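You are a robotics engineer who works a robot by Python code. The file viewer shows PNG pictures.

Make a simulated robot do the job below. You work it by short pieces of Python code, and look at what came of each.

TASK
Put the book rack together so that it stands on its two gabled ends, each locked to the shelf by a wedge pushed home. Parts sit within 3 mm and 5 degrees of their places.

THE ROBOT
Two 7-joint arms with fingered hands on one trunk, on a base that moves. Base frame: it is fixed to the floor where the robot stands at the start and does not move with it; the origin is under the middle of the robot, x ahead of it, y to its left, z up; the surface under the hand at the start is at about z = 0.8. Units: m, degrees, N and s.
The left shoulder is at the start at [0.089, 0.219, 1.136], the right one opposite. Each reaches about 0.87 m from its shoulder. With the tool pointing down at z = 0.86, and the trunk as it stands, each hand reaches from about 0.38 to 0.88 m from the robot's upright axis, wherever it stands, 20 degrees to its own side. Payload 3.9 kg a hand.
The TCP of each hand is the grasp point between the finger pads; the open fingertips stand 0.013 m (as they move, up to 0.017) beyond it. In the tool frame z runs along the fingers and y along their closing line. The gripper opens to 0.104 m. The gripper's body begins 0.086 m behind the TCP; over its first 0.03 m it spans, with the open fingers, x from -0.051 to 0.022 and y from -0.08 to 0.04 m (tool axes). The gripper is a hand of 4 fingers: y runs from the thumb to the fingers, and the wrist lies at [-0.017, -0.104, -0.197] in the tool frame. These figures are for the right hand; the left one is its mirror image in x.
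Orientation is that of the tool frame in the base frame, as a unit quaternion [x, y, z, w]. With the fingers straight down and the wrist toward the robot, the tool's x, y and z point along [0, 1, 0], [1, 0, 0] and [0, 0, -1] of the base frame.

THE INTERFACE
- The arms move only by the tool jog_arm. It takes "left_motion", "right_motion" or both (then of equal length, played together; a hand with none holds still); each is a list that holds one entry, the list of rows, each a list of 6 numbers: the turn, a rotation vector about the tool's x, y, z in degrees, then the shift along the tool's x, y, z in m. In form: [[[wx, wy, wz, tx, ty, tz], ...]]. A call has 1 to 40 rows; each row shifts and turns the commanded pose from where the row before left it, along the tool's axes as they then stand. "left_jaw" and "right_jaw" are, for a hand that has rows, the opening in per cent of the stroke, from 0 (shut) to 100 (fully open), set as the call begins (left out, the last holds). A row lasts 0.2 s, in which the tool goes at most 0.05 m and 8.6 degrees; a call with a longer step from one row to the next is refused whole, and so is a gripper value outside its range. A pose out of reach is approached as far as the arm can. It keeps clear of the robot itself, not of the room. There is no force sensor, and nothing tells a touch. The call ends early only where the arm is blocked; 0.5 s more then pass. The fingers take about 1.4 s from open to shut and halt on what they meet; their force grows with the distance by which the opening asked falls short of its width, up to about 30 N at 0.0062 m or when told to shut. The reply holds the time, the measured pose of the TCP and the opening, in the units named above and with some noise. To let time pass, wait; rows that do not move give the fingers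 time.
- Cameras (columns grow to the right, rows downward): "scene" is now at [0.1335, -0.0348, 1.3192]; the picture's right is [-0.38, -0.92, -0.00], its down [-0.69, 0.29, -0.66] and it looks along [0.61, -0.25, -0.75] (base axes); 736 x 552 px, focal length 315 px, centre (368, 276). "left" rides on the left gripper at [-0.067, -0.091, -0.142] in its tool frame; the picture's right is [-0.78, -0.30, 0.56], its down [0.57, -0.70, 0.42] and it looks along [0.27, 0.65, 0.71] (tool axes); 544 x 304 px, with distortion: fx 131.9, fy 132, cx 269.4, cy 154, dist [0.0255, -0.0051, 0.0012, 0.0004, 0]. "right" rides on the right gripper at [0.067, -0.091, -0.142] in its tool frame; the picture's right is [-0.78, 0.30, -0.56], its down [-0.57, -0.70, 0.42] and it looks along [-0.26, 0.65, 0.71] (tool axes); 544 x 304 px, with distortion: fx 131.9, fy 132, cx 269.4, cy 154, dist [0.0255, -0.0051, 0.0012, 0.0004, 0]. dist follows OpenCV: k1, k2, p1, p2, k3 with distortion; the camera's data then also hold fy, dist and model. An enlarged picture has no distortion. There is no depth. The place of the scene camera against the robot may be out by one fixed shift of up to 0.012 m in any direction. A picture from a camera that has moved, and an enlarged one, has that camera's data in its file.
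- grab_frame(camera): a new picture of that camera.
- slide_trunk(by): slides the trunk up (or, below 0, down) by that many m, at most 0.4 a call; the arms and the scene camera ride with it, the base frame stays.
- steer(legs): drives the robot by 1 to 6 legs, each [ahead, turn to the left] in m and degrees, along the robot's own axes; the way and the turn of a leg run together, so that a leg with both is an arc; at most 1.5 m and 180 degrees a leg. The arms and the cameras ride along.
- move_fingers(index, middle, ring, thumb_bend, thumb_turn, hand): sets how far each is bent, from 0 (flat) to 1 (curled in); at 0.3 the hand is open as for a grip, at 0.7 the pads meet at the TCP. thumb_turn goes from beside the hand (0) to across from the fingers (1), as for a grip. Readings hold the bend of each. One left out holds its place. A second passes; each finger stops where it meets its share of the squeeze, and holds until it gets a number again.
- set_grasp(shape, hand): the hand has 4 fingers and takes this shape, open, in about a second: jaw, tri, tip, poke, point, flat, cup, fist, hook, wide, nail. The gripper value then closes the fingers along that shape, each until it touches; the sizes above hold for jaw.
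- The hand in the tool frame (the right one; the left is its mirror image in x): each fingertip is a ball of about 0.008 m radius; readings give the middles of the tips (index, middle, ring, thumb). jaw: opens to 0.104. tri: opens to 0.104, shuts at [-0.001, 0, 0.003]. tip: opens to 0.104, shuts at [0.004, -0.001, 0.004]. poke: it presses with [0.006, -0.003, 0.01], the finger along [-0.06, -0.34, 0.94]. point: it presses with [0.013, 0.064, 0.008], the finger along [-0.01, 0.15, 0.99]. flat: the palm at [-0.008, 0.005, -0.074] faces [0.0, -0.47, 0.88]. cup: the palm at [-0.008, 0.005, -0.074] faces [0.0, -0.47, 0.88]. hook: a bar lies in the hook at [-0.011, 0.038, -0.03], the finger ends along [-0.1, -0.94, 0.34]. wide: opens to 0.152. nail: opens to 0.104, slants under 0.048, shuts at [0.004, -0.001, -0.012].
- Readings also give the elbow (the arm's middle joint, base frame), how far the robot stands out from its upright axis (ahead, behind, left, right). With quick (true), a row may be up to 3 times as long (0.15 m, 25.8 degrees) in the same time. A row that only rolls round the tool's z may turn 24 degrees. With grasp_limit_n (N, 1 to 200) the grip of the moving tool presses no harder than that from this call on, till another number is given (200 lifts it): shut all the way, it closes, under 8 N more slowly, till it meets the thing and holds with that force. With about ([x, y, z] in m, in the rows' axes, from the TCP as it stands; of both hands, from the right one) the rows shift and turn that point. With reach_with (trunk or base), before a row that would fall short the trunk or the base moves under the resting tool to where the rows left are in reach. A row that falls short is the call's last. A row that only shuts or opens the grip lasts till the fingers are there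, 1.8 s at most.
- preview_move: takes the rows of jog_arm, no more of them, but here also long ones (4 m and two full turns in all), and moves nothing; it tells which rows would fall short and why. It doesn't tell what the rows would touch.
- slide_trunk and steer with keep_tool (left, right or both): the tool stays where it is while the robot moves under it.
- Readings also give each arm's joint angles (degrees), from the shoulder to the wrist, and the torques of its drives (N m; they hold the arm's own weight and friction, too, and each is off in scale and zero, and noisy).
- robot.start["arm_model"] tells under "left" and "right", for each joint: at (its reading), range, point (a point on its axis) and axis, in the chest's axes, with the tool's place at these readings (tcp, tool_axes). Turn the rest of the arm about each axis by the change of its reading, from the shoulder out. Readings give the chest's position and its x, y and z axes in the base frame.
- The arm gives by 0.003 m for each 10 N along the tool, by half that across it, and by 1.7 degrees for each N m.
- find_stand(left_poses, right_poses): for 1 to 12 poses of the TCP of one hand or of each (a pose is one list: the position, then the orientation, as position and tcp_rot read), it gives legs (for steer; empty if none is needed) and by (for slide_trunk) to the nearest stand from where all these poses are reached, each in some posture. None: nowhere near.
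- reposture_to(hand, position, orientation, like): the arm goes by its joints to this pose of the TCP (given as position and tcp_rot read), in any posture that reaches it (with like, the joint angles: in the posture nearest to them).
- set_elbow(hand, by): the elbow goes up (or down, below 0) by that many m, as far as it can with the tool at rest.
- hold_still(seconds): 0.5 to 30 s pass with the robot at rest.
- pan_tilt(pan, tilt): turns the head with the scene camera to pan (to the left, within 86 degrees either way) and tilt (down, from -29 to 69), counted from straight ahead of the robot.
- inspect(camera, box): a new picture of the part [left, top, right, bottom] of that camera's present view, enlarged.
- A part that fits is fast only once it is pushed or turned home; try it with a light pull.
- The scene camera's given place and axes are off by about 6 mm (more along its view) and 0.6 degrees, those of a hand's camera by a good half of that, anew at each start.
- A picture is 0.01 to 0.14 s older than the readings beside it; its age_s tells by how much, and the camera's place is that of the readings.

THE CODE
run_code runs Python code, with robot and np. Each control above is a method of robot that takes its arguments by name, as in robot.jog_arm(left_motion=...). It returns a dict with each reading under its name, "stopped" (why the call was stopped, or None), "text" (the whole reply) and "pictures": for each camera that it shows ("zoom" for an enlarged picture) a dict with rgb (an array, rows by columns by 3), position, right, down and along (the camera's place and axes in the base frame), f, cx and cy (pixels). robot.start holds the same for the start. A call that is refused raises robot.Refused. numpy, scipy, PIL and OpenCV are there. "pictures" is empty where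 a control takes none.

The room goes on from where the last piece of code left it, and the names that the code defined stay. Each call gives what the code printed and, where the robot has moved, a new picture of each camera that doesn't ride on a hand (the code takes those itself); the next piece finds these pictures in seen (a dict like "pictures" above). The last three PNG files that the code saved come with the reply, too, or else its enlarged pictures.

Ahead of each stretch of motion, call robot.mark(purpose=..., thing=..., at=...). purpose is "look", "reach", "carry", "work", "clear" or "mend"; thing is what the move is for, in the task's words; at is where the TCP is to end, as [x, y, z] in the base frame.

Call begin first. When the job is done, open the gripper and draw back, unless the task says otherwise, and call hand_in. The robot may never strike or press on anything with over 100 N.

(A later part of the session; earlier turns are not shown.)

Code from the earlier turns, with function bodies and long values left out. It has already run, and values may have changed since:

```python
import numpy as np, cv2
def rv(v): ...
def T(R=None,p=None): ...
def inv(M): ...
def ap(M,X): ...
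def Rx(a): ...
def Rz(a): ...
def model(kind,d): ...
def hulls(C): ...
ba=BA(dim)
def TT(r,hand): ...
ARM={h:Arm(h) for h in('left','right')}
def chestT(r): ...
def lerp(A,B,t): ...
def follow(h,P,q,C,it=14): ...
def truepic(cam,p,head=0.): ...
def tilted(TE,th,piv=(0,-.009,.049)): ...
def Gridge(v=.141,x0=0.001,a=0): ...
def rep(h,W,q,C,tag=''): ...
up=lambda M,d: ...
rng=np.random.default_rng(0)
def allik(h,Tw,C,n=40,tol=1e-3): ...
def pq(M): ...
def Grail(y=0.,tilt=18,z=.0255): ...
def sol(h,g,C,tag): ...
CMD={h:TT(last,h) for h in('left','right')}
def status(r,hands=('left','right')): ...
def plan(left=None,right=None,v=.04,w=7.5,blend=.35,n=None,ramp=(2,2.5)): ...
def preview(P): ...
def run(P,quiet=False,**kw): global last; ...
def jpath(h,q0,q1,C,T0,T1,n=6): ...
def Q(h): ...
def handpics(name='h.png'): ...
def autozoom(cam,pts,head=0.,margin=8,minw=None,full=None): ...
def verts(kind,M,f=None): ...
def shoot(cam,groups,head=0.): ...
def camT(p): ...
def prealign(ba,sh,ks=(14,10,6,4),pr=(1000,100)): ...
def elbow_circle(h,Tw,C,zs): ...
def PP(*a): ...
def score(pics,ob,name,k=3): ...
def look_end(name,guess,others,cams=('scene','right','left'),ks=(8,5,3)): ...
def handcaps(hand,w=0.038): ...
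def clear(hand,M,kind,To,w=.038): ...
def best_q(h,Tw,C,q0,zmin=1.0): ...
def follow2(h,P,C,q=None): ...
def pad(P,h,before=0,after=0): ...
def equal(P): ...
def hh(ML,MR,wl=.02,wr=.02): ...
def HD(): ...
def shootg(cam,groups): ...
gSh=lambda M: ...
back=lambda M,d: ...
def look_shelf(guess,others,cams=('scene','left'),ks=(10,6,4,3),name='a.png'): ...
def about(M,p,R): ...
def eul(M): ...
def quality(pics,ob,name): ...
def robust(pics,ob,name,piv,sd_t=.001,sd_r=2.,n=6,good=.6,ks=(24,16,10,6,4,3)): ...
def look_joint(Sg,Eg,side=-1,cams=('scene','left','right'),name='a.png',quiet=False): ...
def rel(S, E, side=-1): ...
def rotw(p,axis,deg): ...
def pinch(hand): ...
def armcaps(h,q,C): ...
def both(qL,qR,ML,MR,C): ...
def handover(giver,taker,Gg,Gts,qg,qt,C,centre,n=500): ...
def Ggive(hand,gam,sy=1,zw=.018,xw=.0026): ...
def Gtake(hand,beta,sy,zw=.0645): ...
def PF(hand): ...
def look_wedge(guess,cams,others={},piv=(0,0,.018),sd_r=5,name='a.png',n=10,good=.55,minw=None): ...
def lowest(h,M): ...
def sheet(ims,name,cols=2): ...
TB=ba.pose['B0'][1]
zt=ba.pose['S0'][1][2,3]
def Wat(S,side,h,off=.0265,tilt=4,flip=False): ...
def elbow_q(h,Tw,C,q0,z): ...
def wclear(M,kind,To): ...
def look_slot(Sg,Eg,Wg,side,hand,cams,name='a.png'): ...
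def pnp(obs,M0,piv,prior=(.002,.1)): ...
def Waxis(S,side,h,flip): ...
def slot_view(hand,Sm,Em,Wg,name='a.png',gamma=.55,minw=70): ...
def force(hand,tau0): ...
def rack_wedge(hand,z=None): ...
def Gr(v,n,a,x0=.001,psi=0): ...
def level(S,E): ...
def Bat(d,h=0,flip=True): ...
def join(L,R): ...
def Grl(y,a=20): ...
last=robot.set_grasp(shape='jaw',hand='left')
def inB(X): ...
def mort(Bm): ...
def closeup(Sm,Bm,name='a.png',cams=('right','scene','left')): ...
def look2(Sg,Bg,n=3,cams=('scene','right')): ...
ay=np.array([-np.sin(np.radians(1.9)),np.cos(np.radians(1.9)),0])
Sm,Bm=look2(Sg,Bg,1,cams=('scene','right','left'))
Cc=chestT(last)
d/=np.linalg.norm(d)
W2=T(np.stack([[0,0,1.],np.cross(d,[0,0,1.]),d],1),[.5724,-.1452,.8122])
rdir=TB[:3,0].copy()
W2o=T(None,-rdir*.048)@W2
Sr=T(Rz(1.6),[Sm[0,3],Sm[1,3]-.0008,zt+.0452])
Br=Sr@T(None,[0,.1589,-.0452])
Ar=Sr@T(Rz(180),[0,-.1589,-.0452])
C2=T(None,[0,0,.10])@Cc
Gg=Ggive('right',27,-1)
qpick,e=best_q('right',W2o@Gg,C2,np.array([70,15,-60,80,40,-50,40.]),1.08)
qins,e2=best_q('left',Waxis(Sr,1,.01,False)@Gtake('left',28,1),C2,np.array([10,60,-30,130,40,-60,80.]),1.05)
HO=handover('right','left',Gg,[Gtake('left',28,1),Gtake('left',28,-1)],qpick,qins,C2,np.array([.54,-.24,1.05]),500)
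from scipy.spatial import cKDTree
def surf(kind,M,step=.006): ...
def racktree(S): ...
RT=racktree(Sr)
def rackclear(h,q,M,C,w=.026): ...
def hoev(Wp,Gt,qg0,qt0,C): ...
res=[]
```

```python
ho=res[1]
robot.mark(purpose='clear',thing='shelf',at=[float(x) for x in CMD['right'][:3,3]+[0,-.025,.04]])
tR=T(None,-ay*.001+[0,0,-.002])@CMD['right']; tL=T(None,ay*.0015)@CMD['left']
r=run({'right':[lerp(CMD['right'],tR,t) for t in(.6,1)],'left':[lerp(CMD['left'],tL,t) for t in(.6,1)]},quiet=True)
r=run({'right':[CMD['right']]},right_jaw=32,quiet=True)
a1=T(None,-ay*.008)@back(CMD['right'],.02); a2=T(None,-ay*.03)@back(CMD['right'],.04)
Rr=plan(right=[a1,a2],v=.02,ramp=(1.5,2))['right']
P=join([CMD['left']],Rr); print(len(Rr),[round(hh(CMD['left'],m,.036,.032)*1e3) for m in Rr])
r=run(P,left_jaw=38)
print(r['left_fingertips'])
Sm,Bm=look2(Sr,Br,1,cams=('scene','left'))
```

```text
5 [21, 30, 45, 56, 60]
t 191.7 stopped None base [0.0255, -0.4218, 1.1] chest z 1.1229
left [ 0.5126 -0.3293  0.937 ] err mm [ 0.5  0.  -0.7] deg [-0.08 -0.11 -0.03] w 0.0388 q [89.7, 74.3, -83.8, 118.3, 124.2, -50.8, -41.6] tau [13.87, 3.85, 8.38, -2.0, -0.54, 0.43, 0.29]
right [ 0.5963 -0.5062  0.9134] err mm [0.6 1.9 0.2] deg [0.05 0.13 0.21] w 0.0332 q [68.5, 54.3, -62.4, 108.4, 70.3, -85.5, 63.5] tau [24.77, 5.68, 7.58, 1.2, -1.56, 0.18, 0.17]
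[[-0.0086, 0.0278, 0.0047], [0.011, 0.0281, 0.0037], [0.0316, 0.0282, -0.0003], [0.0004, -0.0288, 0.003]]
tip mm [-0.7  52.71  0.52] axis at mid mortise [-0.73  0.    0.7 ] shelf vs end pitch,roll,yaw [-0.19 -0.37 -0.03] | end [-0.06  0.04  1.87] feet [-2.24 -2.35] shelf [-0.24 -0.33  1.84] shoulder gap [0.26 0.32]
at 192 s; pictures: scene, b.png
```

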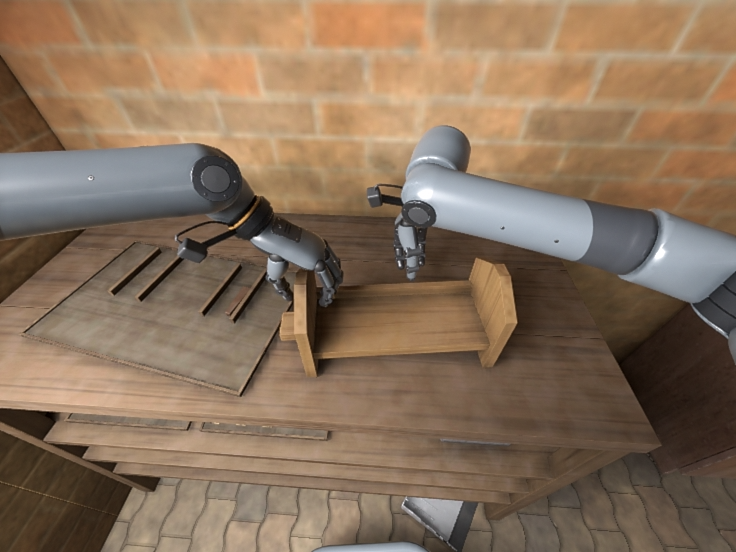

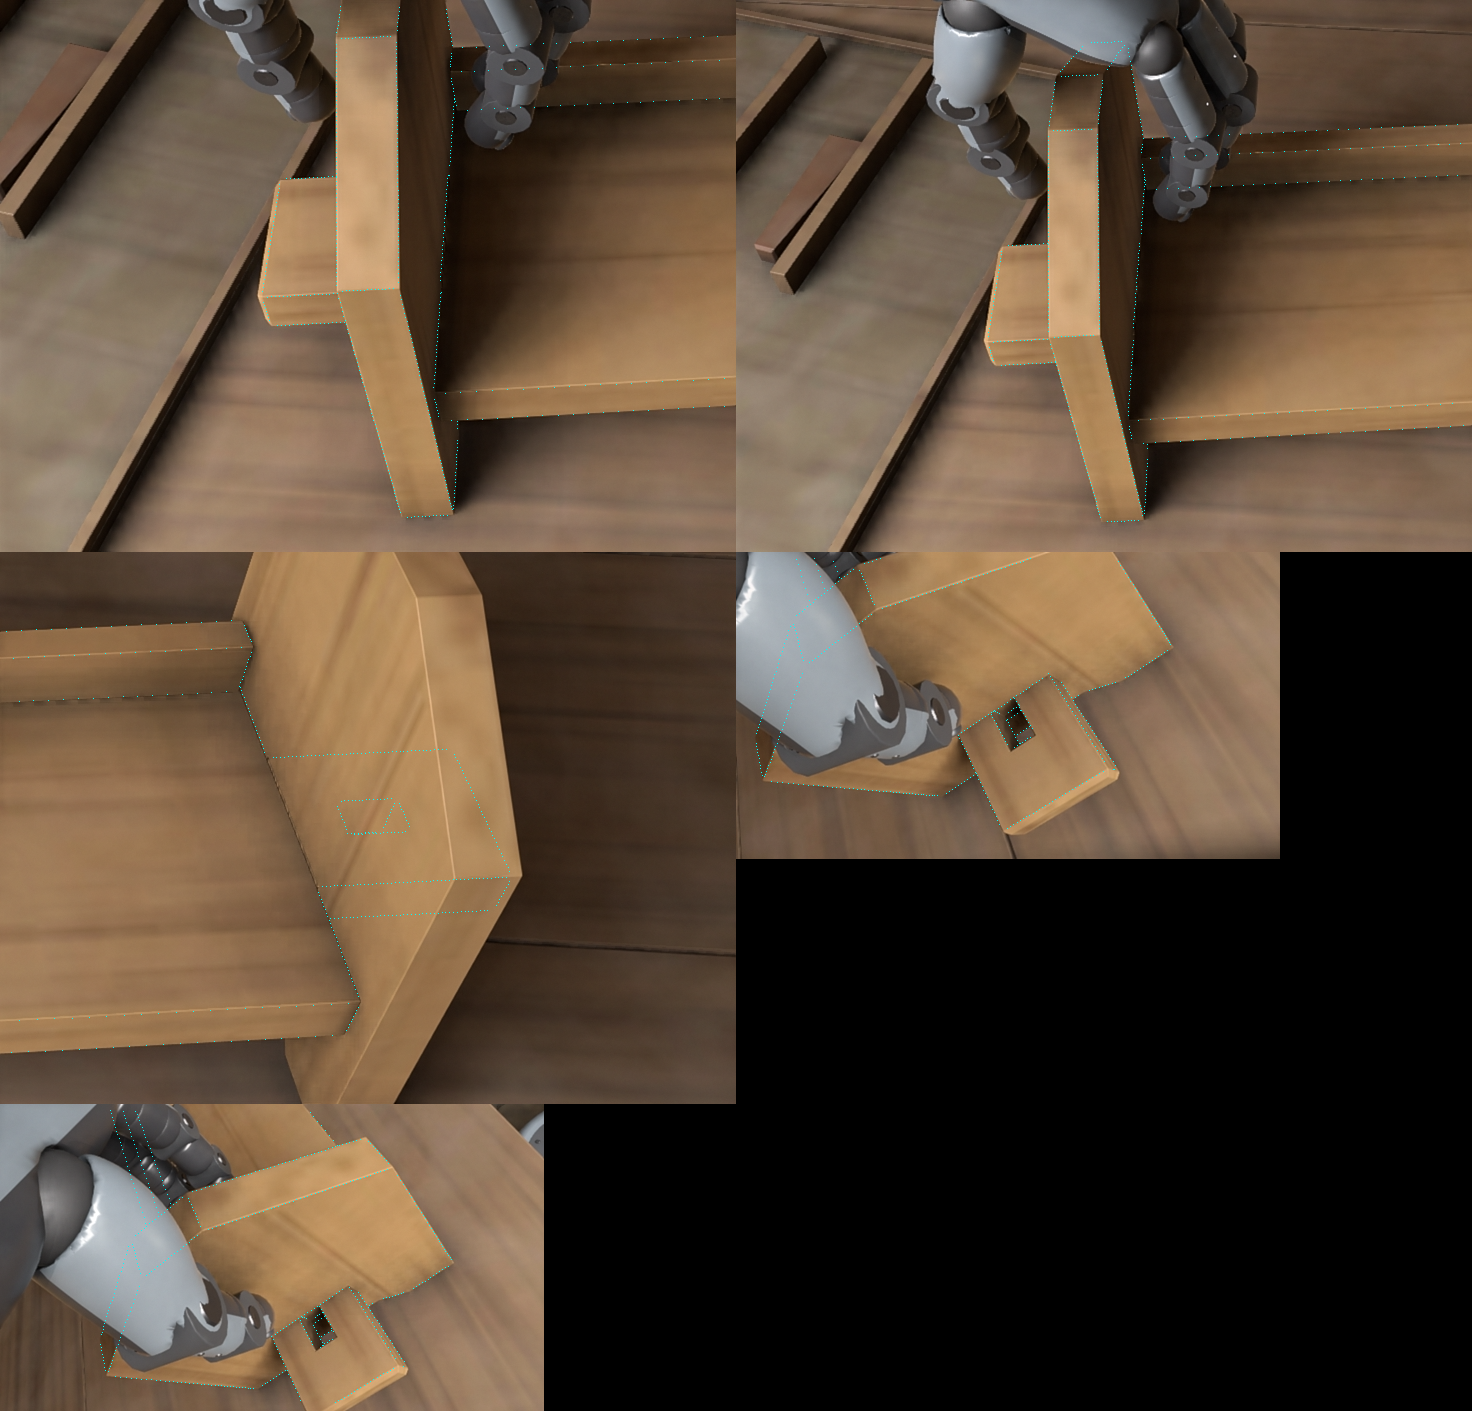

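```python
robot.mark(purpose='clear',thing='second gabled end',at=[float(x) for x in CMD['left'][:3,3]+[0,0,.1]])
last=robot.slide_trunk(by=.10)
for h in CMD: CMD[h]=TT(last,h)
status(last); Cc=chestT(last)
Sr=T(Rz(1.85),[Sm[0,3],Sm[1,3],zt+.0452]); Br=Sr@T(None,[0,.1589,-.0452]); RT=racktree(Sr)
idx=np.array([.0078,.019,.0036])
def pushpose(Wm,s,h=0,gam=12,roll=7,lat=.001):
    R=(Wm@Ggive('right',gam,-1))[:3,:3]; R=rv(-np.radians(roll)*Wm[:3,2])@R
    c=ap(Wm,[0,-lat,.0755+.008])+rdir*s; c[2]=.8156+h
    return T(R,c-R@idx)
pp=pushpose(W2,.006); print(pp,ap(pp,[idx,[.0013,-.0215,.003]]),inB(ap(pp,[idx,[.0013,-.0215,.003]])))
qp,e=best_q('right',pp,Cc,qpick,1.08); print(np.round(qp),e,rackclear('right',qp,pp,Cc),ap(Cc,ARM['right'].fk(qp,True)[1][3]))
hov=up(pp,.075)
qh,_=ARM['right'].ik(inv(Cc)@hov,qp)
mid=jpath('right',Q('right'),qh,Cc,CMD['right'],hov,5)
mid=[up(m,d) for m,d in zip(mid,(.025,.06,.075,.06,0))]
Mt=ho[1]@ho[2]
Lw=T(None,[-.03,.25,.0])@back(Mt,.03)
ql,e=best_q('left',Lw,Cc,ho[4],1.1); print(Lw,np.round(ql),e)
midL=jpath('left',Q('left'),ql,Cc,CMD['left'],Lw,4)
Lr=plan(left=midL,v=.04,w=8)['left']; Rr=plan(right=mid,v=.036,w=8)['right']; print(len(Lr),len(Rr))
P=join(Lr,[CMD['right']]*3+Rr)
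qR_,eR=follow2('right',P['right'],Cc); qL_,eL=follow2('left',P['left'],Cc)
for m,l,a,b,e1,e2 in zip(P['right'],P['left'],qR_,qL_,eR,eL):
    print(np.round(m[:3,3],2),np.round(l[:3,3],2),np.round(np.array(rackclear('right',a,m,Cc,.034))*1e3),np.round(np.array(rackclear('left',b,l,Cc,.04))*1e3),round(both(b,a,l,m,Cc)[0]*1e3),round(hh(l,m,.04,.034)*1e3),np.round(a).astype(int),np.round(b).astype(int),np.round(e1[2],2),np.round(e2[:3],2))
pv=preview(P)
```

```text
t 193.4 stopped None base [0.0255, -0.4218, 1.1] chest z 1.2209
left [ 0.5136 -0.3294  1.035 ] err mm [0. 0. 0.] deg [0. 0. 0.] w 0.0387 q [90.0, 74.3, -83.9, 118.3, 124.3, -50.8, -41.6] tau [14.24, 4.03, 8.62, -2.21, -0.49, 0.38, 0.28]
right [ 0.5965 -0.5068  1.0121] err mm [0. 0. 0.] deg [0. 0. 0.] w 0.0332 q [69.0, 54.5, -62.8, 108.3, 70.7, -85.4, 63.5] tau [25.41, 6.15, 8.19, 1.41, -1.35, 0.14, 0.13]
[[-0.8221  0.5508  0.1444  0.6535]
 [ 0.513   0.8265 -0.232  -0.1899]
 [-0.2471 -0.1166 -0.9619  0.8232]
 [ 0.      0.      0.      1.    ]] [[ 0.6581 -0.1711  0.8156]
 [ 0.641  -0.2077  0.8225]] [[ 27.2 -15.5 106.5]
 [ 21.   -8.6 146.4]]
[  80.  -18. -100.   24.   80.  -37.    9.] 1.3079649266963314 (np.float64(0.030975214963916795), np.float64(0.047246636999740174)) [ 0.3335 -0.4661  1.141 ]
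[[-0.6446  0.7251 -0.2422  0.5806]
 [ 0.517   0.1802 -0.8368 -0.0313]
 [-0.5632 -0.6646 -0.4911  1.1104]
 [ 0.      0.      0.      1.    ]] [ 36.  83. -20.  84. 118. -84.  54.] 0.016992244591688715
19 13
[ 0.6  -0.51  1.01] [ 0.52 -0.33  1.04] [197. 111.] [224.  51.] 63 63 [ 69  54 -63 108  70 -85  63] [ 90  74 -84 117 125 -51 -41] 1.21 [0.29 0.02 1.31]
[ 0.6  -0.51  1.01] [ 0.52 -0.32  1.04] [197. 111.] [231.  54.] 70 70 [ 69  54 -63 108  70 -85  63] [ 89  75 -83 116 126 -52 -37] 1.21 [0.29 0.02 1.31]
[ 0.6  -0.51  1.01] [ 0.53 -0.31  1.05] [197. 111.] [242.  61.] 78 78 [ 69  54 -63 108  70 -85  63] [ 89  76 -82 113 127 -53 -32] 1.21 [0.28 0.02 1.31]
[ 0.6  -0.5   1.01] [ 0.54 -0.29  1.05] [196. 112.] [253.  69.] 82 82 [ 69  53 -63 107  70 -85  62] [ 88  77 -82 111 128 -54 -27] 1.2 [0.28 0.02 1.31]
[ 0.61 -0.48  1.01] [ 0.55 -0.28  1.06] [191. 113.] [265.  77.] 80 80 [ 70  49 -63 103  70 -84  59] [ 88  78 -81 109 129 -55 -21] 1.2 [0.28 0.03 1.31]
[ 0.62 -0.44  1.01] [ 0.55 -0.27  1.07] [184. 118.] [278.  88.] 74 74 [ 71  43 -63  97  69 -82  54] [ 87  79 -81 107 131 -56 -16] 1.19 [0.27 0.03 1.31]
[ 0.63 -0.41  1.01] [ 0.56 -0.25  1.07] [182. 100.] [292. 101.] 72 71 [ 73  37 -63  91  69 -81  49] [ 86  80 -81 105 132 -57 -11] 1.19 [0.27 0.04 1.31]
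[ 0.64 -0.38  1.01] [ 0.57 -0.23  1.08] [182.  90.] [307. 116.] 69 68 [ 75  32 -63  86  68 -79  44] [ 86  81 -80 102 132 -58  -6] 1.19 [0.26 0.04 1.31]
[ 0.65 -0.35  1.01] [ 0.57 -0.22  1.08] [178.  79.] [322. 132.] 67 66 [ 76  26 -64  81  66 -77  39] [ 85  83 -80 100 133 -60  -1] 1.19 [0.25 0.04 1.31]
[ 0.65 -0.31  1.  ] [ 0.58 -0.2   1.09] [174.  70.] [338. 150.] 63 57 [ 78  21 -65  75  65 -74  34] [ 84  84 -80  98 134 -61   4] 1.19 [0.25 0.05 1.31]
[ 0.65 -0.28  0.98] [ 0.58 -0.18  1.09] [172.  62.] [354. 168.] 54 49 [ 79  15 -67  70  62 -71  29] [ 84  85 -80  97 135 -62   9] 1.18 [0.24 0.05 1.31]
[ 0.66 -0.25  0.97] [ 0.58 -0.16  1.09] [156.  64.] [371. 187.] 53 42 [ 79  10 -69  64  60 -66  25] [ 83  87 -79  95 136 -64  14] 1.18 [0.24 0.05 1.31]
[ 0.65 -0.23  0.94] [ 0.58 -0.14  1.1 ] [132.  75.] [389. 207.] 65 42 [ 79   5 -72  59  58 -62  21] [ 82  88 -79  93 137 -65  19] 1.17 [0.23 0.06 1.31]
[ 0.65 -0.21  0.92] [ 0.58 -0.12  1.1 ] [108.  92.] [400. 227.] 85 55 [ 79   0 -75  53  57 -56  18] [ 82  90 -79  91 137 -66  24] 1.16 [0.22 0.06 1.31]
[ 0.65 -0.19  0.9 ] [ 0.58 -0.09  1.1 ] [ 94. 102.] [399. 248.] 100 75 [ 79  -3 -78  48  57 -53  16] [ 81  91 -79  89 138 -68  29] 1.16 [0.21 0.06 1.31]
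[ 0.65 -0.19  0.9 ] [ 0.58 -0.07  1.11] [90. 99.] [399. 269.] 123 96 [ 79  -5 -79  46  57 -51  15] [ 80  93 -79  87 139 -69  35] 1.16 [0.21 0.06 1.31]
[ 0.65 -0.19  0.9 ] [ 0.58 -0.05  1.11] [90. 99.] [399. 290.] 147 118 [ 79  -5 -79  46  57 -51  15] [ 79  94 -79  85 139 -71  39] 1.16 [0.2  0.07 1.31]
[ 0.65 -0.19  0.9 ] [ 0.58 -0.04  1.11] [90. 99.] [399. 303.] 161 131 [ 79  -5 -79  46  57 -51  15] [ 79  95 -80  84 140 -72  43] 1.16 [0.2  0.07 1.31]
[ 0.65 -0.19  0.9 ] [ 0.58 -0.03  1.11] [90. 99.] [399. 308.] 165 135 [ 79  -5 -79  46  57 -51  15] [ 79  95 -80  83 140 -72  44] 1.16 [0.2  0.07 1.31]
{'left': 19, 'right': 19} every row is in reach
left fingertips at the last pose, as now bent (base frame): [[0.604, -0.035, 1.096], [0.591, -0.025, 1.085], [0.579, -0.01, 1.075], [0.558, -0.04, 1.13]]
right fingertips at the last pose, as now bent (base frame): [[0.66, -0.166, 0.891], [0.676, -0.177, 0.896], [0.693, -0.187, 0.905], [0.639, -0.213, 0.9]]
at 193 s; pictures: scene
```

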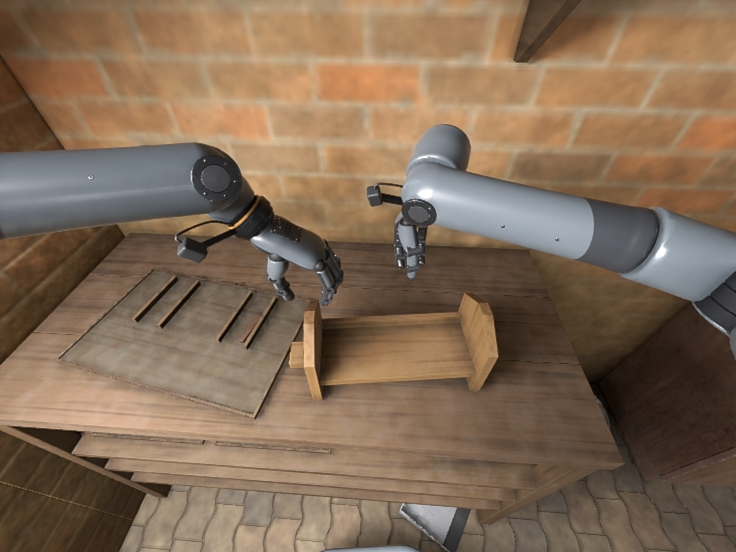

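```python
for gam,roll in((27,5),(32,5),(27,3)):
    pp=pushpose(W2,.006,gam=gam,roll=roll); qp,e=best_q('right',pp,Cc,qpick,1.08)
    print(gam,roll,np.round(qp),round(e,2),np.round(rackclear('right',qp,pp,Cc),3),inB(ap(pp,[idx,[.0013,-.0215,.003],[-.0114,-.003,-.046],[-.03,-.007,-.054]])).tolist())
pp=pushpose(W2,.007,gam=28,roll=4); qp,e=best_q('right',pp,Cc,qpick,1.08)
hov=up(pp,.06); qh,_=ARM['right'].ik(inv(Cc)@hov,qp)
mid=jpath('right',Q('right'),qh,Cc,CMD['right'],hov,5)
mid=[up(m,d) for m,d in zip(mid,(.02,.05,.065,.055,0))]
Rr=plan(right=mid,v=.034,w=7)['right']
Lw=T(None,[-.05,.25,.0])@back(Mt,.03); ql,e=best_q('left',Lw,Cc,ho[4],1.1)
Lr=plan(left=[T(None,[-.01,.03,.0])@m for m in jpath('left',Q('left'),ql,Cc,CMD['left'],Lw,4)[:-1]]+[Lw],v=.04,w=8.2)['left']
P=join(Lr,[CMD['right']]*max(3,len(Lr)-len(Rr))+Rr)
qR_,eR=follow2('right',P['right'],Cc); qL_,eL=follow2('left',P['left'],Cc)
for m,l,a,b,e1,e2 in zip(P['right'],P['left'],qR_,qL_,eR,eL):
    print(np.round(m[:3,3],2),np.round(l[:3,3],2),np.round(np.array(rackclear('right',a,m,Cc,.034))*1e3),np.round(np.array(rackclear('left',b,l,Cc,.04))*1e3),round(both(b,a,l,m,Cc)[0]*1e3),round(hh(l,m,.04,.034)*1e3),np.round(a).astype(int),np.round(b).astype(int),np.round(e1[2],2),np.round(e2[:3],2))
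pv=preview(P)
sv_=dict(CMD)
print(preview({'right':P['right']+[up(pp,.03),pp]})['text'])
```

```text
27 5 [ 71.  -8. -92.  43.  31. -41.  33.] 0.07 [0.007 0.029] [[27.2, -15.5, 106.5], [20.6, -11.4, 146.8], [14.7, 37.5, 125.0], [25.6, 53.4, 132.3]]
32 5 [ 69.  -9. -93.  44.  23. -43.  37.] 0.06 [0.004 0.03 ] [[27.2, -15.5, 106.5], [20.6, -11.9, 146.8], [10.3, 36.3, 125.0], [19.8, 53.1, 132.2]]
27 3 [ 69.  -7. -91.  45.  27. -41.  36.] 0.05 [0.001 0.022] [[27.2, -15.5, 106.5], [20.6, -12.8, 146.9], [14.6, 36.8, 126.9], [25.6, 52.5, 134.7]]
[ 0.6  -0.51  1.01] [ 0.51 -0.32  1.04] [197. 111.] [224.  51.] 64 64 [ 69  54 -63 108  70 -85  63] [ 89  75 -84 118 125 -51 -41] 1.21 [0.29 0.02 1.31]
[ 0.6  -0.51  1.01] [ 0.52 -0.31  1.04] [197. 111.] [233.  52.] 77 77 [ 69  54 -63 108  70 -85  63] [ 88  77 -83 117 126 -52 -38] 1.21 [0.28 0.02 1.31]
[ 0.6  -0.51  1.01] [ 0.52 -0.29  1.05] [197. 111.] [246.  58.] 93 93 [ 69  54 -63 108  70 -85  63] [ 87  79 -81 115 128 -54 -34] 1.21 [0.27 0.03 1.31]
[ 0.6  -0.51  1.01] [ 0.53 -0.27  1.05] [197. 111.] [261.  67.] 110 110 [ 69  54 -63 108  70 -85  63] [ 86  81 -80 113 130 -55 -29] 1.21 [0.26 0.04 1.31]
[ 0.6  -0.51  1.01] [ 0.53 -0.25  1.06] [197. 111.] [276.  79.] 129 129 [ 69  54 -63 108  70 -85  63] [ 85  83 -79 111 132 -56 -25] 1.21 [0.25 0.04 1.31]
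[ 0.6  -0.5   1.01] [ 0.54 -0.24  1.06] [195. 111.] [290.  92.] 144 141 [ 69  53 -63 107  70 -85  63] [ 84  84 -79 109 133 -58 -20] 1.2 [0.25 0.05 1.3 ]
[ 0.61 -0.48  1.  ] [ 0.54 -0.22  1.07] [188. 111.] [305. 107.] 145 141 [ 69  49 -64 104  67 -84  60] [ 83  86 -78 107 134 -59 -15] 1.2 [0.24 0.05 1.3 ]
[ 0.63 -0.45  1.  ] [ 0.55 -0.21  1.07] [178. 111.] [320. 123.] 140 136 [ 70  44 -64  99  64 -82  57] [ 82  87 -78 105 135 -60 -10] 1.19 [0.24 0.05 1.3 ]
[ 0.64 -0.43  0.99] [ 0.55 -0.19  1.08] [172. 109.] [336. 140.] 135 132 [ 71  39 -65  95  60 -80  54] [ 81  88 -77 103 136 -61  -5] 1.18 [0.23 0.06 1.3 ]
[ 0.65 -0.4   0.99] [ 0.55 -0.17  1.08] [170.  94.] [353. 159.] 132 130 [ 72  34 -67  91  57 -77  50] [ 80  89 -77 101 137 -62   0] 1.18 [0.22 0.06 1.3 ]
[ 0.66 -0.37  0.99] [ 0.55 -0.15  1.09] [166.  75.] [371. 179.] 132 126 [ 73  29 -68  87  54 -75  47] [ 80  91 -77  99 138 -64   5] 1.18 [0.22 0.06 1.3 ]
[ 0.66 -0.34  0.98] [ 0.56 -0.13  1.09] [164.  63.] [389. 200.] 135 121 [ 74  25 -70  83  50 -72  43] [ 79  92 -77  97 138 -65  10] 1.17 [0.21 0.06 1.3 ]
[ 0.67 -0.31  0.97] [ 0.56 -0.11  1.09] [152.  57.] [399. 220.] 141 120 [ 75  20 -73  79  47 -68  41] [ 78  93 -77  95 139 -66  15] 1.17 [0.2  0.07 1.3 ]
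[ 0.67 -0.28  0.96] [ 0.56 -0.09  1.1 ] [133.  56.] [399. 239.] 151 124 [ 76  16 -76  76  44 -65  38] [ 78  95 -77  93 139 -68  21] 1.16 [0.2  0.07 1.31]
[ 0.66 -0.25  0.94] [ 0.56 -0.07  1.1 ] [112.  63.] [399. 256.] 152 128 [ 76  12 -79  71  40 -61  37] [ 78  96 -78  91 140 -68  27] 1.16 [0.19 0.07 1.31]
[ 0.66 -0.23  0.92] [ 0.56 -0.06  1.1 ] [90. 74.] [399. 274.] 160 131 [ 76   8 -82  67  37 -57  35] [ 78  97 -78  90 140 -69  33] 1.15 [0.19 0.07 1.31]
[ 0.66 -0.21  0.9 ] [ 0.56 -0.04  1.11] [68. 66.] [399. 290.] 168 136 [ 75   3 -85  62  33 -53  34] [ 78  98 -79  89 140 -70  39] 1.14 [0.18 0.07 1.31]
[ 0.65 -0.19  0.89] [ 0.56 -0.03  1.11] [56. 59.] [399. 300.] 172 138 [ 75   0 -87  58  32 -50  34] [ 78  99 -79  88 140 -71  43] 1.14 [0.18 0.07 1.31]
[ 0.65 -0.19  0.88] [ 0.56 -0.03  1.11] [52. 58.] [399. 304.] 174 139 [ 75  -1 -88  57  31 -49  34] [ 78  99 -79  88 140 -71  44] 1.13 [0.18 0.07 1.31]
{'left': 19, 'right': 19} every row is in reach
left fingertips at the last pose, as now bent (base frame): [[0.584, -0.035, 1.096], [0.572, -0.024, 1.085], [0.559, -0.01, 1.075], [0.538, -0.04, 1.13]]
right fingertips at the last pose, as now bent (base frame): [[0.661, -0.166, 0.876], [0.675, -0.177, 0.886], [0.689, -0.185, 0.9], [0.639, -0.213, 0.881]]
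{'right': 21} right hand would fall short: row 12, 13, 14, 15, 16, 17, 18, 19, 20, 21 (row 12: the arm would meet the other arm; short by 0.017 m and 4.0 degrees; another posture of the arm reaches the last pose; with reach_with the robot looks for a place from which the rows are in reach)
right fingertips at the last pose, as now bent (base frame): [[0.661, -0.167, 0.816], [0.675, -0.177, 0.826], [0.689, -0.185, 0.84], [0.639, -0.213, 0.821]]
right hand would fall short: row 12, 13, 14, 15, 16, 17, 18, 19, 20, 21 (row 12: the arm would meet the other arm; short by 0.017 m and 4.0 degrees; another posture of the arm reaches the last pose; with reach_with the robot looks for a place from which the rows are in reach)
right fingertips at the last pose, as now bent (base frame): [[0.661, -0.167, 0.816], [0.675, -0.177, 0.826], [0.689, -0.185, 0.84], [0.639, -0.213, 0.821]]
at 193 s; pictures: scene
```

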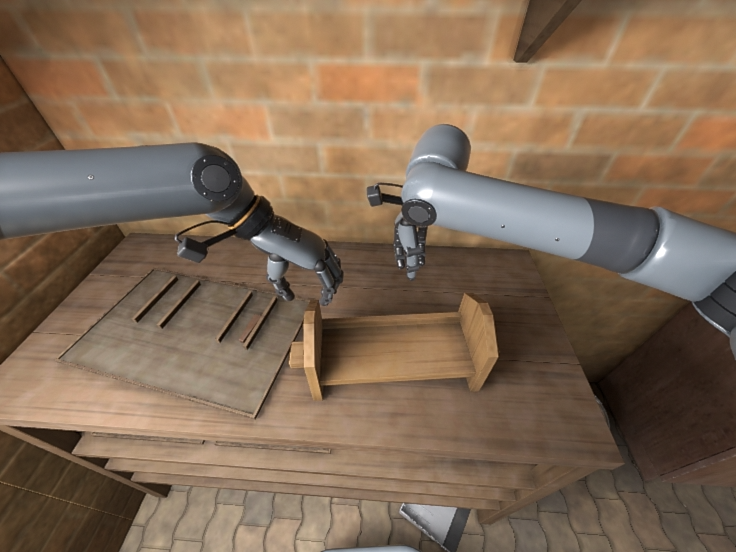

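```python
print('hh open',hh(CMD['left'],CMD['right'],.104,.034))
robot.mark(purpose='reach',thing='second wedge',at=[.60,-.155,.82])
last=robot.set_grasp(shape='tip',hand='left'); print(last['left_fingertips'],last['left_gripper_width'])
ftL=np.array(last['left_fingertips']); iL=ftL[0]; tLh=ftL[3]
def pullpose(Wm,s,h=0,pitch=4.5,lat=.001,iL=None):
    iL=ftL[0] if iL is None else iL
    y=iL-ftL[3]; y/=np.linalg.norm(y); z=np.array([0,0,1.]); z-=y*(y@z); z/=np.linalg.norm(z); F=np.stack([np.cross(y,z),y,z],1)
    a=rdir*np.cos(np.radians(pitch))-np.array([0,0,np.sin(np.radians(pitch))]); zz=np.array([0,0,-1.]); zz-=a*(a@zz); zz/=np.linalg.norm(zz)
    R=np.stack([np.cross(a,zz),a,zz],1)@F.T
    c=ap(Wm,[0,-lat,.0755+.008])+rdir*s; c[2]=.8156+h
    return T(R,c-R@iL)
pp=pullpose(W2,.007); print(pp,inB(ap(pp,ftL)))
Cc=chestT(last)
qp,e=best_q('left',pp,Cc,np.array([50,60,-50,100,50,-60,70.]),1.12); print(np.round(qp),e,rackclear('left',qp,pp,Cc,.1))
hov=up(pp,.06); qh,_=ARM['left'].ik(inv(Cc)@hov,qp)
mid=jpath('left',Q('left'),qh,Cc,CMD['left'],hov,5)
mid=[T(None,[0,dy,dz])@m for m,dy,dz in zip(mid,(.02,.03,.03,.015,0),(.025,.035,.035,.02,0))]
P=plan(left=mid+[up(pp,.022)],v=.038,w=8)
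qL_,eL=follow2('left',P['left'],Cc)
for l,b,e2 in zip(P['left'],qL_,eL): print(np.round(l[:3,3],3),np.round(np.array(rackclear('left',b,l,Cc,.1))*1e3),round(hh(l,CMD['right'],.1,.034)*1e3),np.round(b).astype(int),np.round(e2[:3],2))
pv=preview(P)
```

```text
hh open 0.05985309902820578
[[-0.0127, 0.0546, 0.0041], [0.0111, -0.0031, -0.0432], [0.0299, -0.0074, -0.0515], [0.0002, -0.0602, 0.0014]] 0.0952
[[ 0.1688  0.9842 -0.053   0.6077]
 [ 0.9856 -0.1682  0.0153 -0.1497]
 [ 0.0062 -0.0548 -0.9985  0.8228]
 [ 0.      0.      0.      1.    ]] [[ 28.2 -15.5 106.5]
 [-29.2  35.   89.3]
 [-35.1  43.6  71.1]
 [-87.   -6.5 106.5]]
[ 32.  66. -58. 104.  39. -45.  47.] 0.0017844117876590333 (np.float64(0.15365069590590036), np.float64(0.08593048690839636))
[ 0.517 -0.324  1.034] [223.  62.] 66 [ 90  75 -85 118 124 -51 -41] [0.29 0.02 1.31]
[ 0.528 -0.306  1.03 ] [227.  48.] 82 [ 91  76 -87 117 122 -50 -36] [0.28 0.02 1.31]
[ 0.542 -0.283  1.024] [231.  37.] 102 [ 93  77 -91 116 119 -48 -31] [0.28 0.02 1.32]
[ 0.555 -0.264  1.014] [230.  39.] 122 [ 94  78 -94 116 115 -45 -24] [0.27 0.02 1.32]
[ 0.567 -0.246  1.002] [228.  41.] 144 [ 94  79 -98 115 111 -43 -16] [0.27 0.03 1.32]
[ 0.576 -0.231  0.989] [224.  47.] 167 [  94   79 -101  115  105  -39   -7] [0.27 0.03 1.32]
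[ 0.585 -0.216  0.974] [218.  58.] 189 [  93   79 -104  115   97  -36    3] [0.27 0.03 1.31]
[ 0.592 -0.203  0.956] [209.  75.] 195 [  91   80 -106  115   88  -33   16] [0.27 0.03 1.31]
[ 0.599 -0.191  0.937] [198.  93.] 199 [  88   79 -107  115   76  -31   30] [0.27 0.03 1.3 ]
[ 0.603 -0.177  0.918] [189. 112.] 207 [  85   79 -108  114   64  -30   44] [0.27 0.04 1.29]
[ 0.606 -0.162  0.898] [181. 103.] 218 [  80   79 -108  113   52  -30   58] [0.26 0.04 1.27]
[ 0.608 -0.15   0.874] [171.  94.] 233 [  75   78 -107  111   42  -31   70] [0.26 0.04 1.26]
[ 0.608 -0.15   0.852] [163.  88.] 246 [  72   76 -107  108   38  -29   73] [0.27 0.04 1.24]
[ 0.608 -0.15   0.845] [160.  87.] 250 [  71   75 -107  107   37  -29   74] [0.27 0.04 1.24]
{'left': 14} every row is in reach
left fingertips at the last pose, as now bent (base frame): [[0.657, -0.171, 0.839], [0.607, -0.139, 0.892], [0.607, -0.12, 0.901], [0.546, -0.14, 0.849]]
at 196 s; pictures: scene
```

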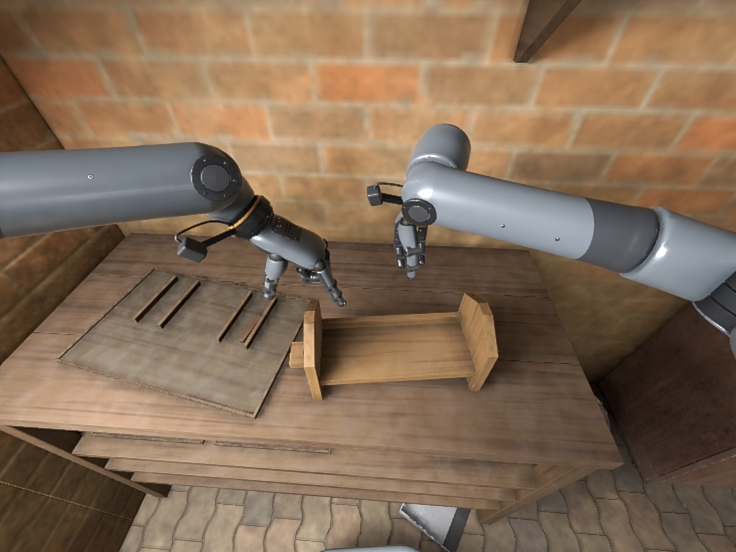

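```python
r=run(P,left_jaw=92)
ftL=np.array(last['left_fingertips']); print(ftL,inB(ap(TT(last,'left'),ftL)))
Wn,pics=look_wedge(W2,('scene','left'),piv=(0,0,.04),sd_r=2); print(Wn,inB(Wn[:3,3]),inB(ap(Wn,[0,0,.0755]))); handpics()
```

```text
t 201.2 stopped None base [0.0255, -0.4218, 1.1] chest z 1.2225
left [ 0.6063 -0.1496  0.8468] err mm [-1.4  0.1  2. ] deg [ 0.04  0.14 -0.19] w 0.0923 q [67.5, 75.7, -101.5, 107.5, 38.3, -30.7, 70.2] tau [12.96, 5.67, 7.56, -0.59, -1.1, 0.32, 0.33]
[[-0.0107  0.0504  0.0051]
 [ 0.0102 -0.0028 -0.0466]
 [ 0.0303 -0.0076 -0.0535]
 [-0.001  -0.056   0.0021]] [[ 22.3   7.6 105.4]
 [-29.8  62.4  90.4]
 [-36.3  69.7  71. ]
 [-84.2  16.8 107.3]]
W n 110 med 0.31 in 0.86 sd mm [0.42 0.23 0.25] deg [0.26 0.45 0.75] moved [ 0.2  0.1 -0.2] [ 0.1 -0.2 -0.3]
quality 0.68
[[ 0.0447 -0.2909  0.9557  0.57  ]
 [-0.0046 -0.9567 -0.291  -0.1464]
 [ 0.999   0.0086 -0.0441  0.8159]
 [ 0.      0.      0.      1.    ]] [-64.3 -15.2 107.3] [ 11.1 -18.5 108.3]
at 201 s; pictures: scene, a.png, h.png
```

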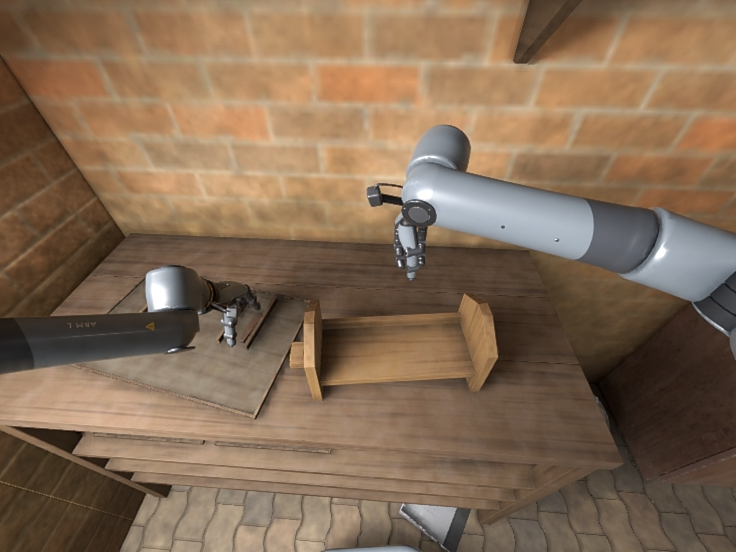

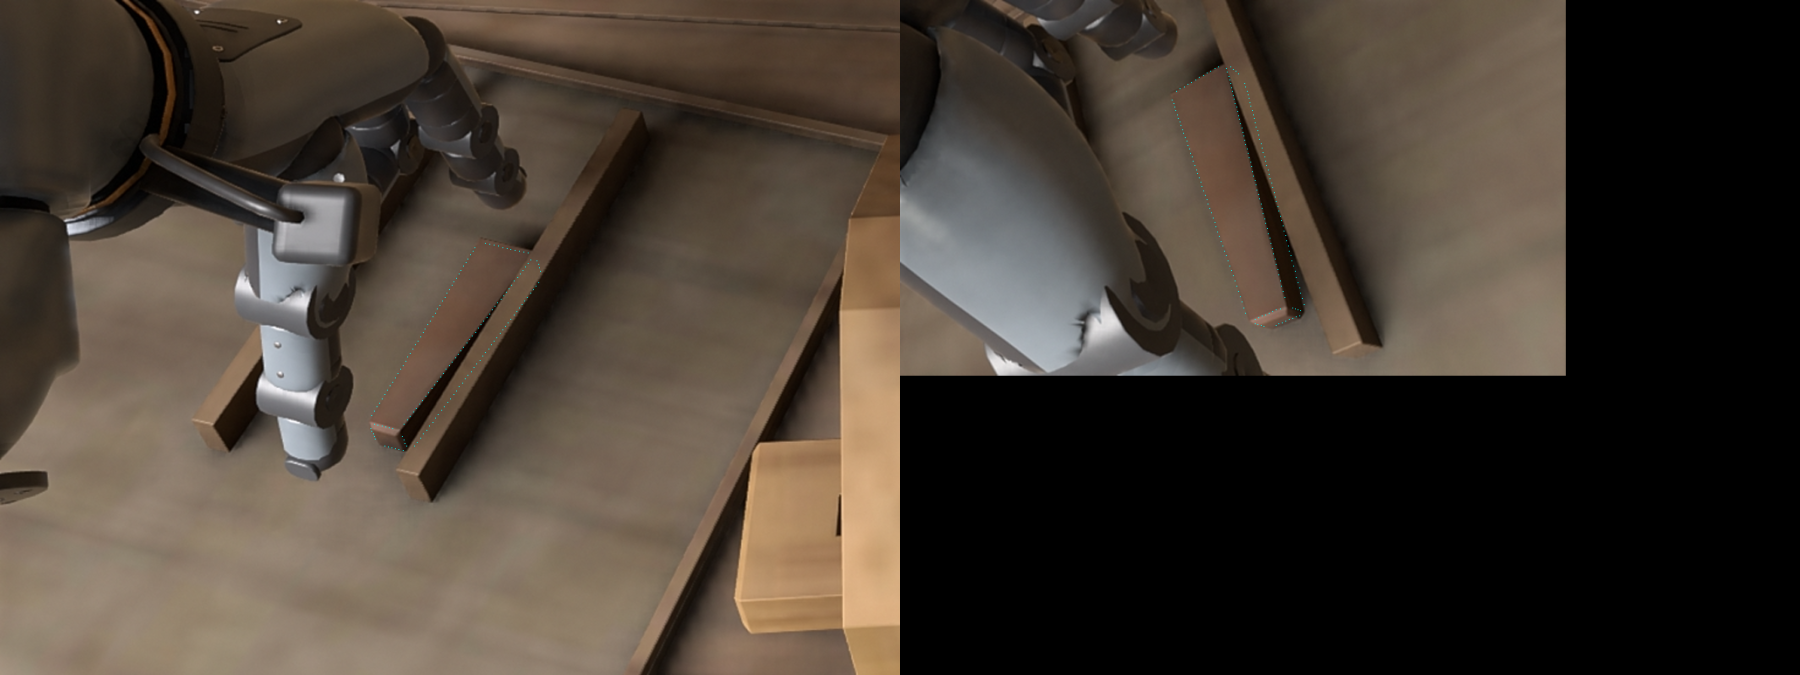

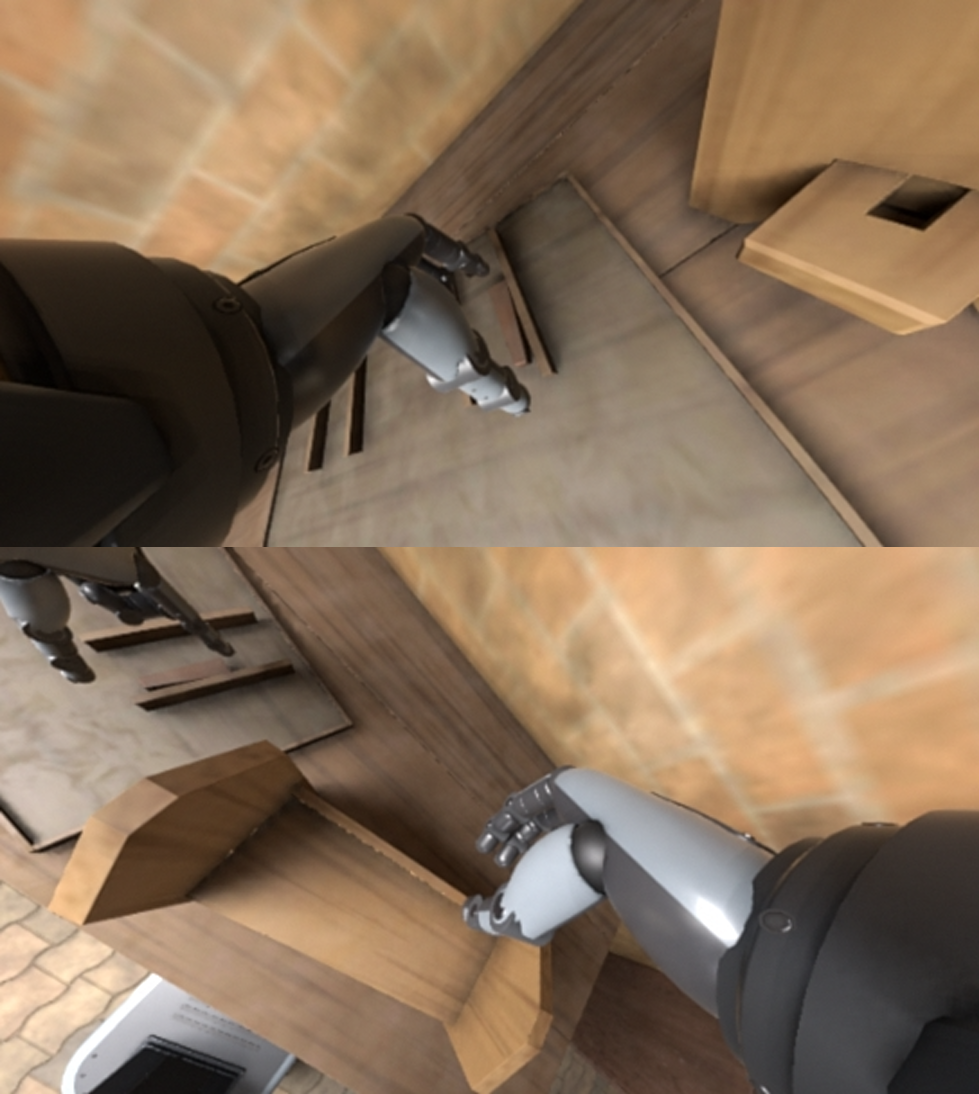

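```python
cur=ap(inv(TB),ap(TT(last,'left'),ftL[0]))
def mv(x,y,v): return T(None,TB[:3,:3]@(np.array([x,y,v])*1e-3-cur))@CMD['left']
seq=[mv(25,4,106),mv(27,-4,106.2),mv(27,-11.5,106.2),mv(24.5,-15,106.2),mv(18,-15.3,106.2),mv(8,-15.3,106.2),mv(-4,-15.3,106),mv(-16,-15.3,105.8),mv(-26,-15.3,105.6),mv(-32,-15.3,105.5),mv(-34,-15.3,105.5)]
robot.mark(purpose='work',thing='second wedge',at=[float(x) for x in seq[-1][:3,3]])
r=run({'left':seq})
ftL=np.array(last['left_fingertips']); print(inB(ap(TT(last,'left'),ftL)))
def flatW(x,v,ang):
    dd=Rz(ang)@rdir; p=ap(TB,[x,0,v]); p[2]=.8122; return T(np.stack([[0,0,1.],np.cross(dd,[0,0,1.]),dd],1),p)
pics=PP(*[(c,[autozoom(c,np.r_[verts('wedge',flatW(-.117,.105,0)),verts('wedge',flatW(-.117,.12,10))],HD(),margin=10)]) for c in('scene','left')])
c=[about(flatW(-.117+dx,.1065+dv,0),[0,0,.0755],Rx(a)) for dx in(-.003,0,.003) for dv in(-.003,0,.003) for a in np.arange(-15,16,2.5)]
g=max(c,key=lambda g:score(pics,{'W':('wedge',g)},'W'))
Wn,pics=look_wedge(g,('scene','left'),piv=(0,0,.04),sd_r=2); print(Wn,inB(Wn[:3,3]),inB(ap(Wn,[0,0,.0755])))
```

```text
t 203.6 stopped None base [0.0255, -0.4218, 1.1] chest z 1.2196
left [ 0.5529 -0.1337  0.8236] err mm [-0.6  0.4  1.7] deg [ 0.02 -0.02 -0.19] w 0.0923 q [60.0, 82.2, -100.8, 114.0, 25.3, -29.3, 77.7] tau [11.46, 6.73, 7.11, 0.16, -0.81, 0.24, 0.17]
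[[ -33.4  -15.4  105. ]
 [ -85.6   39.2   90. ]
 [ -92.2   46.5   70.5]
 [-139.9   -6.6  106.9]]
W n 117 med 0.19 in 0.9 sd mm [0.53 0.33 0.25] deg [0.35 0.58 0.55] moved [ 0.4  0.3 -0.1] [ 0.  -0.  -0.3]
quality 0.72
[[-0.0115 -0.3398  0.9404  0.5182]
 [ 0.0217 -0.9403 -0.3395 -0.1258]
 [ 0.9997  0.0165  0.0182  0.8124]
 [ 0.      0.      0.      1.    ]] [-119.8  -18.8  101.8] [-44.4 -17.4 106.7]
at 204 s; pictures: scene, a.png
```

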